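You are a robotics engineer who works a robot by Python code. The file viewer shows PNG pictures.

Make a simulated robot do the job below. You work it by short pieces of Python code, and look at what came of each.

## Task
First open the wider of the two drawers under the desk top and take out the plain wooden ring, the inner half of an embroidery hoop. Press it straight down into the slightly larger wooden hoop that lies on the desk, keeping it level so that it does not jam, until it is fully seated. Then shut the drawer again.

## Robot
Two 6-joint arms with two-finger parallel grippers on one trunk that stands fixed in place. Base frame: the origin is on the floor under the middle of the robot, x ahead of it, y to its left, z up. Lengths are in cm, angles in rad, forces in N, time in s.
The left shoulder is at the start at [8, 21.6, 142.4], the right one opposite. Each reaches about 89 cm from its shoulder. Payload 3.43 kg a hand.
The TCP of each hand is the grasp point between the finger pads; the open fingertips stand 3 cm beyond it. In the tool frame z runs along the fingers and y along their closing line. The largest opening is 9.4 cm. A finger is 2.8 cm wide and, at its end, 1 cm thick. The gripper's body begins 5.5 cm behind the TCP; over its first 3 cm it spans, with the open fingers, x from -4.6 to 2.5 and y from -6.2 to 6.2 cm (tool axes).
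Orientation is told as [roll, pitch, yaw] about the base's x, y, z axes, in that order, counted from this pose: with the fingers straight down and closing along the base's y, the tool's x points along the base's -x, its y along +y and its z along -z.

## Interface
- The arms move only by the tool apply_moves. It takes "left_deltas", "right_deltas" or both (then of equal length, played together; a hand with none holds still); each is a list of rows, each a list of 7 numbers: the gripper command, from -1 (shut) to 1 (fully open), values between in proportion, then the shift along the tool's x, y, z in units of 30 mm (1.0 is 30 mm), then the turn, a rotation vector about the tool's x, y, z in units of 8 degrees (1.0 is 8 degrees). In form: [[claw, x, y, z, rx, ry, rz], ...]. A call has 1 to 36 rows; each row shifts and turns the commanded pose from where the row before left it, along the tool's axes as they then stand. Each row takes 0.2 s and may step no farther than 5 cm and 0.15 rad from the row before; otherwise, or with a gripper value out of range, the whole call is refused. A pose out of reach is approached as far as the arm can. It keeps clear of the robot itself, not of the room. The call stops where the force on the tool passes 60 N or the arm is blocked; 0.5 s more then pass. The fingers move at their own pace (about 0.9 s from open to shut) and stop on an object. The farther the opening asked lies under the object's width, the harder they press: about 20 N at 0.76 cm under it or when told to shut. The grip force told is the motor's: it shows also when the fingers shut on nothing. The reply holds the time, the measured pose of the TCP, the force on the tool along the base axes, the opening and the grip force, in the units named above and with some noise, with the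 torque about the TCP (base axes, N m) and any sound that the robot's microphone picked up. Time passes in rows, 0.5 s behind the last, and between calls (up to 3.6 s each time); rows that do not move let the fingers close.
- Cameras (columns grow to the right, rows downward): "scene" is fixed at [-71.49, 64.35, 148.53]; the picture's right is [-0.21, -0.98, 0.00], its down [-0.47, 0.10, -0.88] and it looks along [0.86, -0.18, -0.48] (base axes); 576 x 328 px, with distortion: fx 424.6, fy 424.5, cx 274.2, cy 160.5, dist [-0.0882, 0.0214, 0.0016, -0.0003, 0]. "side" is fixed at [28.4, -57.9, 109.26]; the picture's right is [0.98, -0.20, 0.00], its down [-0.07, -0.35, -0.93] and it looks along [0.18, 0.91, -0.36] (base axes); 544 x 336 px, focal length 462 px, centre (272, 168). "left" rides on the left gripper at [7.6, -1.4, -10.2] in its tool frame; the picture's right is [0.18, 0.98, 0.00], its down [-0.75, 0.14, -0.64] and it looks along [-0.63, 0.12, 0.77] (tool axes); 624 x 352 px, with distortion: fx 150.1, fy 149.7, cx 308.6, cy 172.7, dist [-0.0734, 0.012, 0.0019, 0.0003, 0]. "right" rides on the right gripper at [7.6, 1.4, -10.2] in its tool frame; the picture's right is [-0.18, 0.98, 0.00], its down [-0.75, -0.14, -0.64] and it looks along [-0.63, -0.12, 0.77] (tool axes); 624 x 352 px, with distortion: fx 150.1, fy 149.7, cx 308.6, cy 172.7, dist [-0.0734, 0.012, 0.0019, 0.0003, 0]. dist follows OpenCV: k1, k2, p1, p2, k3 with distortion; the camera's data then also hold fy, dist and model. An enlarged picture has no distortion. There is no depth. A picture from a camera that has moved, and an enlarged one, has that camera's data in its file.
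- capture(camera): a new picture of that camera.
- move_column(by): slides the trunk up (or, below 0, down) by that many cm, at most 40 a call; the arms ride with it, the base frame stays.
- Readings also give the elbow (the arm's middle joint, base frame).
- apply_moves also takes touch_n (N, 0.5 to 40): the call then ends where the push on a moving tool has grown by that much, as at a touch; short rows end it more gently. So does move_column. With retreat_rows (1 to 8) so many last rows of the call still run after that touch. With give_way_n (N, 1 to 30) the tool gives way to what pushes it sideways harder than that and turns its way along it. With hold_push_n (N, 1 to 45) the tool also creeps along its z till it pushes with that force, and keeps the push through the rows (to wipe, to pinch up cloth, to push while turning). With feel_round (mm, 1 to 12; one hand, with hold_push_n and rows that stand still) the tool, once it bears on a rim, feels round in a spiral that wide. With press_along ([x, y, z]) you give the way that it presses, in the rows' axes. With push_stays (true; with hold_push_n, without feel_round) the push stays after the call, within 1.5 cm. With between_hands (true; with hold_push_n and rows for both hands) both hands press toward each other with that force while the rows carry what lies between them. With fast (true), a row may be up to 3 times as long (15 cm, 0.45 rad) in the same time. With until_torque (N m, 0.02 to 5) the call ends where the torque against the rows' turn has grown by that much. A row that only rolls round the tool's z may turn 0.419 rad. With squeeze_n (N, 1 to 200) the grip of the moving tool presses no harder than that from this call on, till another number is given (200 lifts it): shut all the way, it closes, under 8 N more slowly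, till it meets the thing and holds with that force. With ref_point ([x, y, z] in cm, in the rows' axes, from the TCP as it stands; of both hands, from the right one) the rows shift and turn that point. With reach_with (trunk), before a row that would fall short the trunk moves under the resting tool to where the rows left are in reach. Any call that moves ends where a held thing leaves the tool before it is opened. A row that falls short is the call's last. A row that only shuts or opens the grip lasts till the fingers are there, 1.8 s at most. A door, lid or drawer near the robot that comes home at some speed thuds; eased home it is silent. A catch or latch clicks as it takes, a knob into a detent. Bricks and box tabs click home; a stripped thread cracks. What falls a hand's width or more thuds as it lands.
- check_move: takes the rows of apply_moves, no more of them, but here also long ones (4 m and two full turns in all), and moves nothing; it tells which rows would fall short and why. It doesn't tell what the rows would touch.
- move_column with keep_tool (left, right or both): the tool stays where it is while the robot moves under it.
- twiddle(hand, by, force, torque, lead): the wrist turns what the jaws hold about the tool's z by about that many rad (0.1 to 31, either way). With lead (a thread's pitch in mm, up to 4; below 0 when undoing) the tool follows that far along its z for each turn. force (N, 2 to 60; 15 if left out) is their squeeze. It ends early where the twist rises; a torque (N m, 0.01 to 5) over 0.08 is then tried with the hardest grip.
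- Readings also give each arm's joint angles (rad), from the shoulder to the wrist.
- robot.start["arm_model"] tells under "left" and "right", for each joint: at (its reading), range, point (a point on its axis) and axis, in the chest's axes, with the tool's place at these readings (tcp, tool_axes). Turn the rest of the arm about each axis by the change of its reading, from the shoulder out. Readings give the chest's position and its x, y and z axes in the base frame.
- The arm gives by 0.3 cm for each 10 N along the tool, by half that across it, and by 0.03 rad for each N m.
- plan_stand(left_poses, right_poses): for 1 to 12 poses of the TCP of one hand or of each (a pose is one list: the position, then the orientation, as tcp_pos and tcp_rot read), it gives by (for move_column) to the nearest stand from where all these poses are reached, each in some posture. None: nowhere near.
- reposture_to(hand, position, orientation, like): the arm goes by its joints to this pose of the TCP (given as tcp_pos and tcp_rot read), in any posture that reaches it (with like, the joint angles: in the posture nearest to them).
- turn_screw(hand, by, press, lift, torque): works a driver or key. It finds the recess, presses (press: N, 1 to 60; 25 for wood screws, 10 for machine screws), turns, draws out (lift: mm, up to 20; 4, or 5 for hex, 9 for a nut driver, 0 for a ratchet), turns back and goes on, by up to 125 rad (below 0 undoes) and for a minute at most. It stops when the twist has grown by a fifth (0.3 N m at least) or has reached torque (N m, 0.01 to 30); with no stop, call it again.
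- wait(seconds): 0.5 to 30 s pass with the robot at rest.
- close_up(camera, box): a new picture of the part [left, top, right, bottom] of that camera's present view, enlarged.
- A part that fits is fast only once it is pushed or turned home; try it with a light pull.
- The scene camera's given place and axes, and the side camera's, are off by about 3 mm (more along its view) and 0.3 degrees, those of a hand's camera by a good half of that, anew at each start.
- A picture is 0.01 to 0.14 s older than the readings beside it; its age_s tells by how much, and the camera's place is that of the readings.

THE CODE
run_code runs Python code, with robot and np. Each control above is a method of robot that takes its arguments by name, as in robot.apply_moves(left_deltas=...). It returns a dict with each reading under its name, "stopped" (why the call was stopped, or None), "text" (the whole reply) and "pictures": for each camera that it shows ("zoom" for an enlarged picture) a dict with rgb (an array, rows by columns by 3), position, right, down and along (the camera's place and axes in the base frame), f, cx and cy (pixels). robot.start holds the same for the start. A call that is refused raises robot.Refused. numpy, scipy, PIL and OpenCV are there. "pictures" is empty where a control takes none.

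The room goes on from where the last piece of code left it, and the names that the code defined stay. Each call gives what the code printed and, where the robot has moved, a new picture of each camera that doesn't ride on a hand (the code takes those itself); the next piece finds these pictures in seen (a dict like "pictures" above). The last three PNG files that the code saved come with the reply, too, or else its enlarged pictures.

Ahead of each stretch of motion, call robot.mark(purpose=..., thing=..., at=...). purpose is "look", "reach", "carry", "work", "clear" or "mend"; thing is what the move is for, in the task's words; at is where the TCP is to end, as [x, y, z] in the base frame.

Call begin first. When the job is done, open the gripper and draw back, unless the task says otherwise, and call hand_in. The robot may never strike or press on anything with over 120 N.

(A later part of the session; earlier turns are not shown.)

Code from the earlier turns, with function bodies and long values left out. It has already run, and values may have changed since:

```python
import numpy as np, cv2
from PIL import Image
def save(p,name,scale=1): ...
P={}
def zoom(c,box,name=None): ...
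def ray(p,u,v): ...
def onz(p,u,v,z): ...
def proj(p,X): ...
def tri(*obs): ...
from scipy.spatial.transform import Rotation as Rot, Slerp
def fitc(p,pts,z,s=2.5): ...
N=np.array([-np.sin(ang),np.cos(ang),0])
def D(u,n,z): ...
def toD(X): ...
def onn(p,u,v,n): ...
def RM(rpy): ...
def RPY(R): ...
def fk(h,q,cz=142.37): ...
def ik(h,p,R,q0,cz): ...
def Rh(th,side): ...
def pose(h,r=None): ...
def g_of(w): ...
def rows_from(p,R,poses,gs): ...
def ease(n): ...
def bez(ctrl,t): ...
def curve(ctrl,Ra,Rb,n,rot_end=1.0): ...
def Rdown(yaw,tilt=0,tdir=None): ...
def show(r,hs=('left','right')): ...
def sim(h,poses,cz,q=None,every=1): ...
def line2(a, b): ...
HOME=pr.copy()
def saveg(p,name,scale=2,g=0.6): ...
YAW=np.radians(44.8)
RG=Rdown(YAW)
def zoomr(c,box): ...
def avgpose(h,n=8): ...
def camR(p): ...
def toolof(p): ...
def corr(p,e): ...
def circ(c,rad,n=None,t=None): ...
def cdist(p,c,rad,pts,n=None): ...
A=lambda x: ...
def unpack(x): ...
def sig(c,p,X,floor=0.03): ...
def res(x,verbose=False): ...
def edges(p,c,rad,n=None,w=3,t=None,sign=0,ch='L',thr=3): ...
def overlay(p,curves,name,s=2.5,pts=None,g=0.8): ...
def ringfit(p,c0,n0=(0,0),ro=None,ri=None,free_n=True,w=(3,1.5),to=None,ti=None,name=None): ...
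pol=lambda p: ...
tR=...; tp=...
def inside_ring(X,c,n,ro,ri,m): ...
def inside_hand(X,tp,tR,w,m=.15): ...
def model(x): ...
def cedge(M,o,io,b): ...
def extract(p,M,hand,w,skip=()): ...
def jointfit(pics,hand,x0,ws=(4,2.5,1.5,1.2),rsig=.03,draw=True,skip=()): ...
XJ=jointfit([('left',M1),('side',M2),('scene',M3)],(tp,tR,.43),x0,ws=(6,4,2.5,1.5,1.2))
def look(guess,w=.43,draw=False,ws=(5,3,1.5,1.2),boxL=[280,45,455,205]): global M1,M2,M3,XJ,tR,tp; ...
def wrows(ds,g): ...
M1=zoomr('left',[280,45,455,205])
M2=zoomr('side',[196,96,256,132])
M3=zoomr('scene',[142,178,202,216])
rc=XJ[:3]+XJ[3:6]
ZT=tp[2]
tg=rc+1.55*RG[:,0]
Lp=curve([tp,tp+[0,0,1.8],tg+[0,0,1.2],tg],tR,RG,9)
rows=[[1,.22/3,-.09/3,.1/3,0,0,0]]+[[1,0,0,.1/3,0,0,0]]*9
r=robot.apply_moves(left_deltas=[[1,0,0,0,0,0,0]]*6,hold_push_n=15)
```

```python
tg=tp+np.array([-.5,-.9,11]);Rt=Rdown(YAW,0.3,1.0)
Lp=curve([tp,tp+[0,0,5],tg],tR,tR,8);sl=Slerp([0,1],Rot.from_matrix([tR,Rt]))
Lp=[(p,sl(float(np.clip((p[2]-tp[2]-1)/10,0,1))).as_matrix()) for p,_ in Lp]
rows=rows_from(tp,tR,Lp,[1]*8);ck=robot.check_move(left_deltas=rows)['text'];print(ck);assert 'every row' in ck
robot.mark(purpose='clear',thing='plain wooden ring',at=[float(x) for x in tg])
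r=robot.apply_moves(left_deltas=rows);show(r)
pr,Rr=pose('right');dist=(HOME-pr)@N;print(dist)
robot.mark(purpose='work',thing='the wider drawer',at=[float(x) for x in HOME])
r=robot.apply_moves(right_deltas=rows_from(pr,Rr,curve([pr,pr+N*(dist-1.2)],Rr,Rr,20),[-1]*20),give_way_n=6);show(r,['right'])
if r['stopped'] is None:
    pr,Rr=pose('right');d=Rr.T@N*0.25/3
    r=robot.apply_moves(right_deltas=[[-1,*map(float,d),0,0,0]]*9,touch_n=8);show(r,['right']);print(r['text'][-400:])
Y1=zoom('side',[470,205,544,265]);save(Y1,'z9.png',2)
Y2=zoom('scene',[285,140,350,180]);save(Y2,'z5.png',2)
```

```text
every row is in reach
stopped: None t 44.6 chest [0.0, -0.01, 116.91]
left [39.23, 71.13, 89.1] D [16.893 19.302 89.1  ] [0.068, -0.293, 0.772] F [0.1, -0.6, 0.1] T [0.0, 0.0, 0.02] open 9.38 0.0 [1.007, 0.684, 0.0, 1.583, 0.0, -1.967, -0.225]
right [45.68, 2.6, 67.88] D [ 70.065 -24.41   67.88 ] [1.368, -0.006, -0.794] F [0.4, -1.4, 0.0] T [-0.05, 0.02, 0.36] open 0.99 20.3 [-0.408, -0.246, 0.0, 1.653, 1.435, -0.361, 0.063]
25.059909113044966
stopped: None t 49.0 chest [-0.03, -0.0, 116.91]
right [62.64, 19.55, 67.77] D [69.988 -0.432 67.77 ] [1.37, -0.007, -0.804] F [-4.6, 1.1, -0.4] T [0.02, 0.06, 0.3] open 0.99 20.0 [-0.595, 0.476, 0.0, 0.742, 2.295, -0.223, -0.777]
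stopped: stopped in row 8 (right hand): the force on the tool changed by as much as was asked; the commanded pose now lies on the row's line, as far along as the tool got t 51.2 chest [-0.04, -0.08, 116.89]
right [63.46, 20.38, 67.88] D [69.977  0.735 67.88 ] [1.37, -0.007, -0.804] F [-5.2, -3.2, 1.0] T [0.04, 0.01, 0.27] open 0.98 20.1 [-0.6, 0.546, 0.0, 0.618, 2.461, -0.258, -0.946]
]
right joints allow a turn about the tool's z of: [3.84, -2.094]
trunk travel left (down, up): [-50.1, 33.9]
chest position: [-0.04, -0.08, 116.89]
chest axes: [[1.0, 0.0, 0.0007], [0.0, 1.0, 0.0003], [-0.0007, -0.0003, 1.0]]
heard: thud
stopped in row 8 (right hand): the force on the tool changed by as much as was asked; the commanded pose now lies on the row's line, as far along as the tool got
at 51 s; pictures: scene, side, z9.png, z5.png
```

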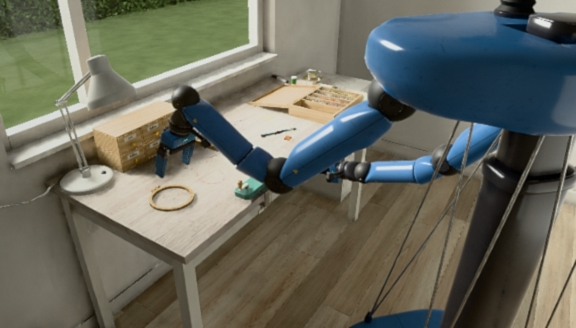

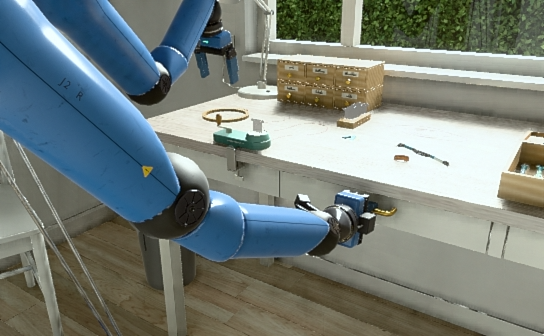

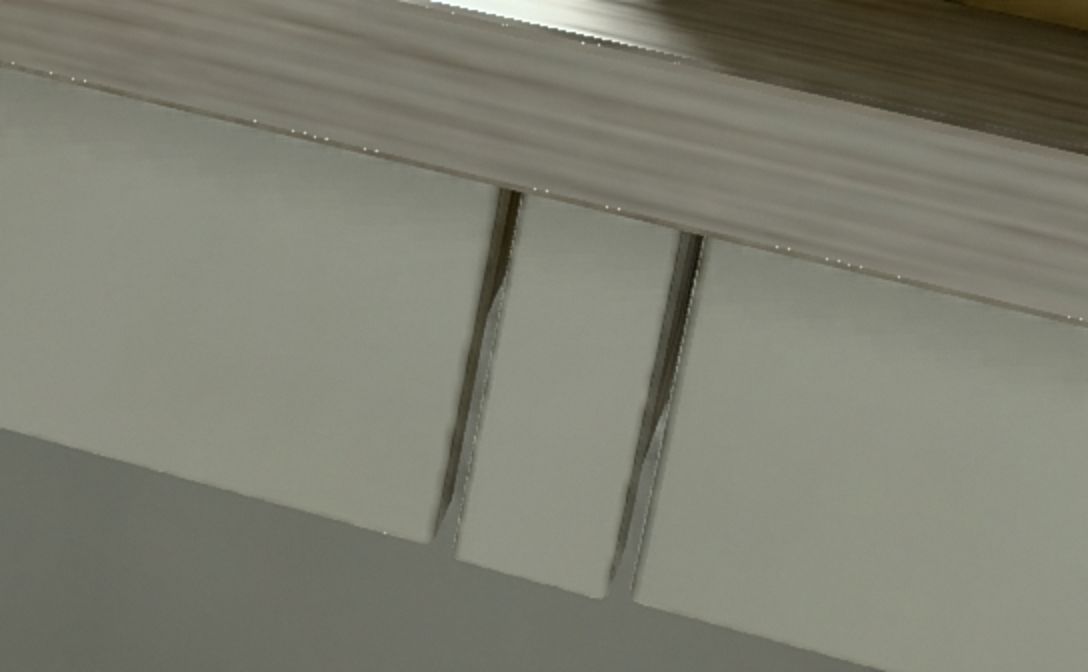

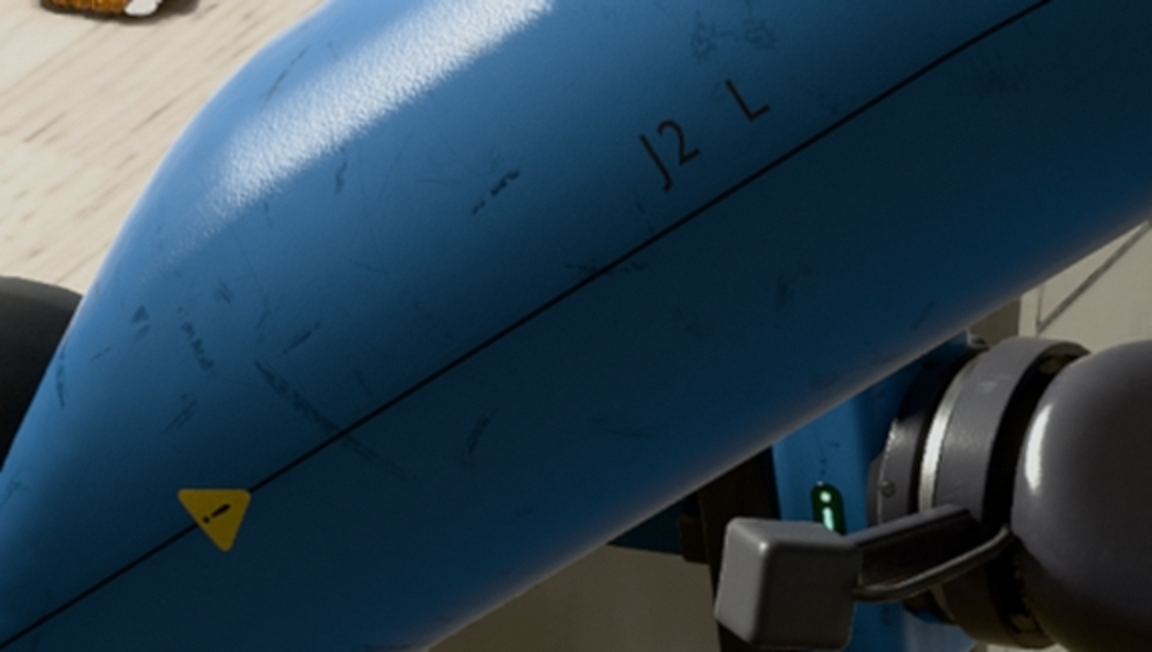

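```python
pr,Rr=pose('right');tg=pr-Rr[:,2]*13
robot.mark(purpose='clear',thing='handle of the wider drawer',at=[float(x) for x in tg])
rows=[[g_of(3.8),0,0,0,0,0,0]]+rows_from(pr,Rr,curve([pr,tg],Rr,Rr,9),[g_of(3.8)]*5+[g_of(6),g_of(8),1,1])
r=robot.apply_moves(right_deltas=rows);show(r);print(r['text'][-200:])
look(XJ[3:6],w=9.4,ws=(5,3,1.5,1.2),boxL=[250,35,380,150])
Y1=zoom('side',[470,205,544,265]);save(Y1,'z9.png',2)
a=robot.capture(camera='side')['pictures']['side']['rgb'];b=robot.capture(camera='scene')['pictures']['scene']['rgb']
Image.fromarray(np.vstack([np.hstack([P['side']['rgb'],a]),np.hstack([P['scene']['rgb'][:,:544],b[:,:544]])]).astype(np.uint8)).save('cmp.png')
```

```text
stopped: None t 54.7 chest [-0.02, -0.03, 116.94]
left [39.35, 70.93, 88.89] D [17.12  19.246 88.89 ] [0.068, -0.293, 0.772] F [0.5, -0.8, -0.3] T [0.02, 0.02, -0.01] open 9.38 0.1 [1.007, 0.682, 0.0, 1.583, 0.0, -1.967, -0.225]
right [54.51, 11.56, 70.39] D [ 69.929 -11.831  70.39 ] [1.368, -0.003, -0.807] F [-0.4, -0.9, -0.5] T [0.0, -0.03, -0.03] open 9.41 0.1 [-0.543, 0.063, 0.0, 1.422, 1.065, -0.248, 0.471]
 about the tool's z of: [2.443, -3.491]
trunk travel left (down, up): [-50.1, 33.9]
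chest position: [-0.02, -0.03, 116.94]
chest axes: [[1.0, 0.0, -0.0002], [0.0, 1.0, -0.0002], [0.0002, 0.0002, 1.0]]
tool [39.435 70.907 89.105] [ 0.067 -0.29   0.77 ]
hoop [41.243 73.225 75.912] ring-hoop [-0.02   0.035 -0.002] +- [0.003 0.003 0.002] tilt [-0.0011, 0.0001] radii [6.863 6.447 6.367 5.95 ] res 0.2 [333, 296, 349]
at 55 s; pictures: scene, side, g3.png, z9.png, cmp.png
```

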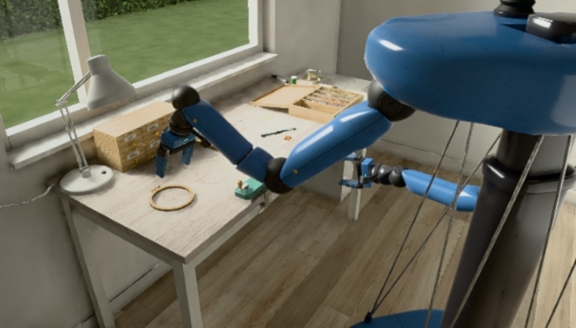

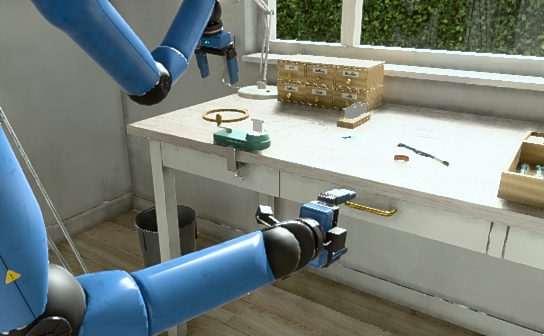

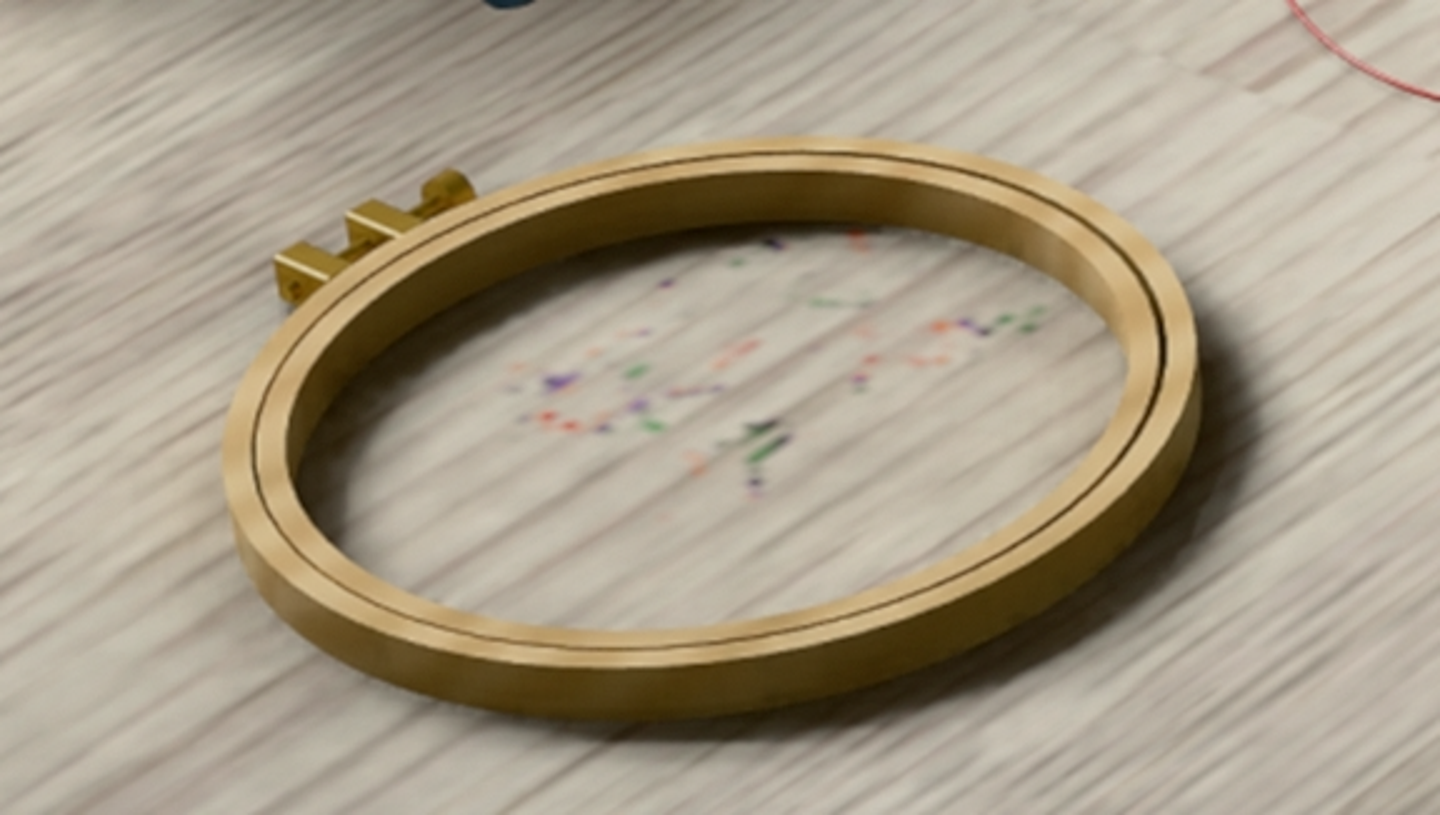

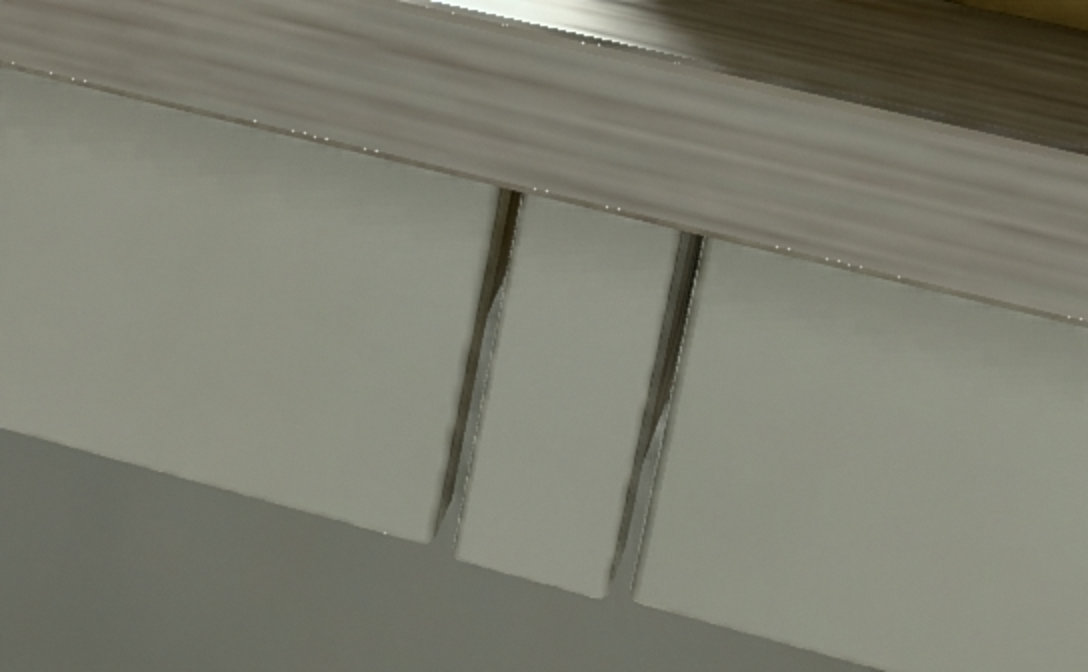

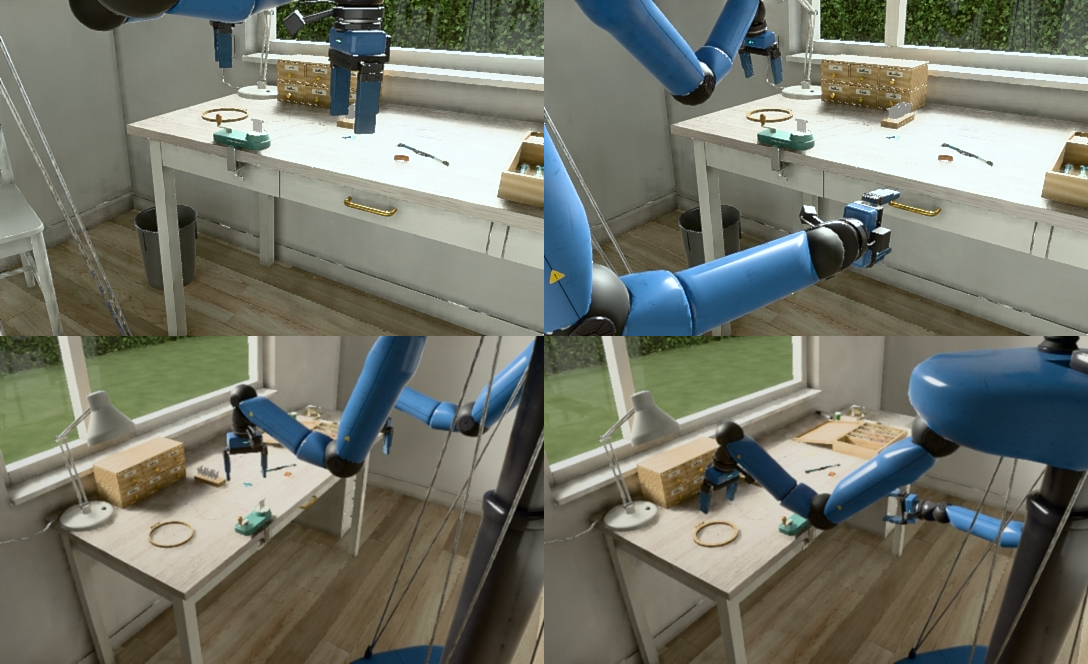

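Request:
hand_in()

```text
Handed in.
```

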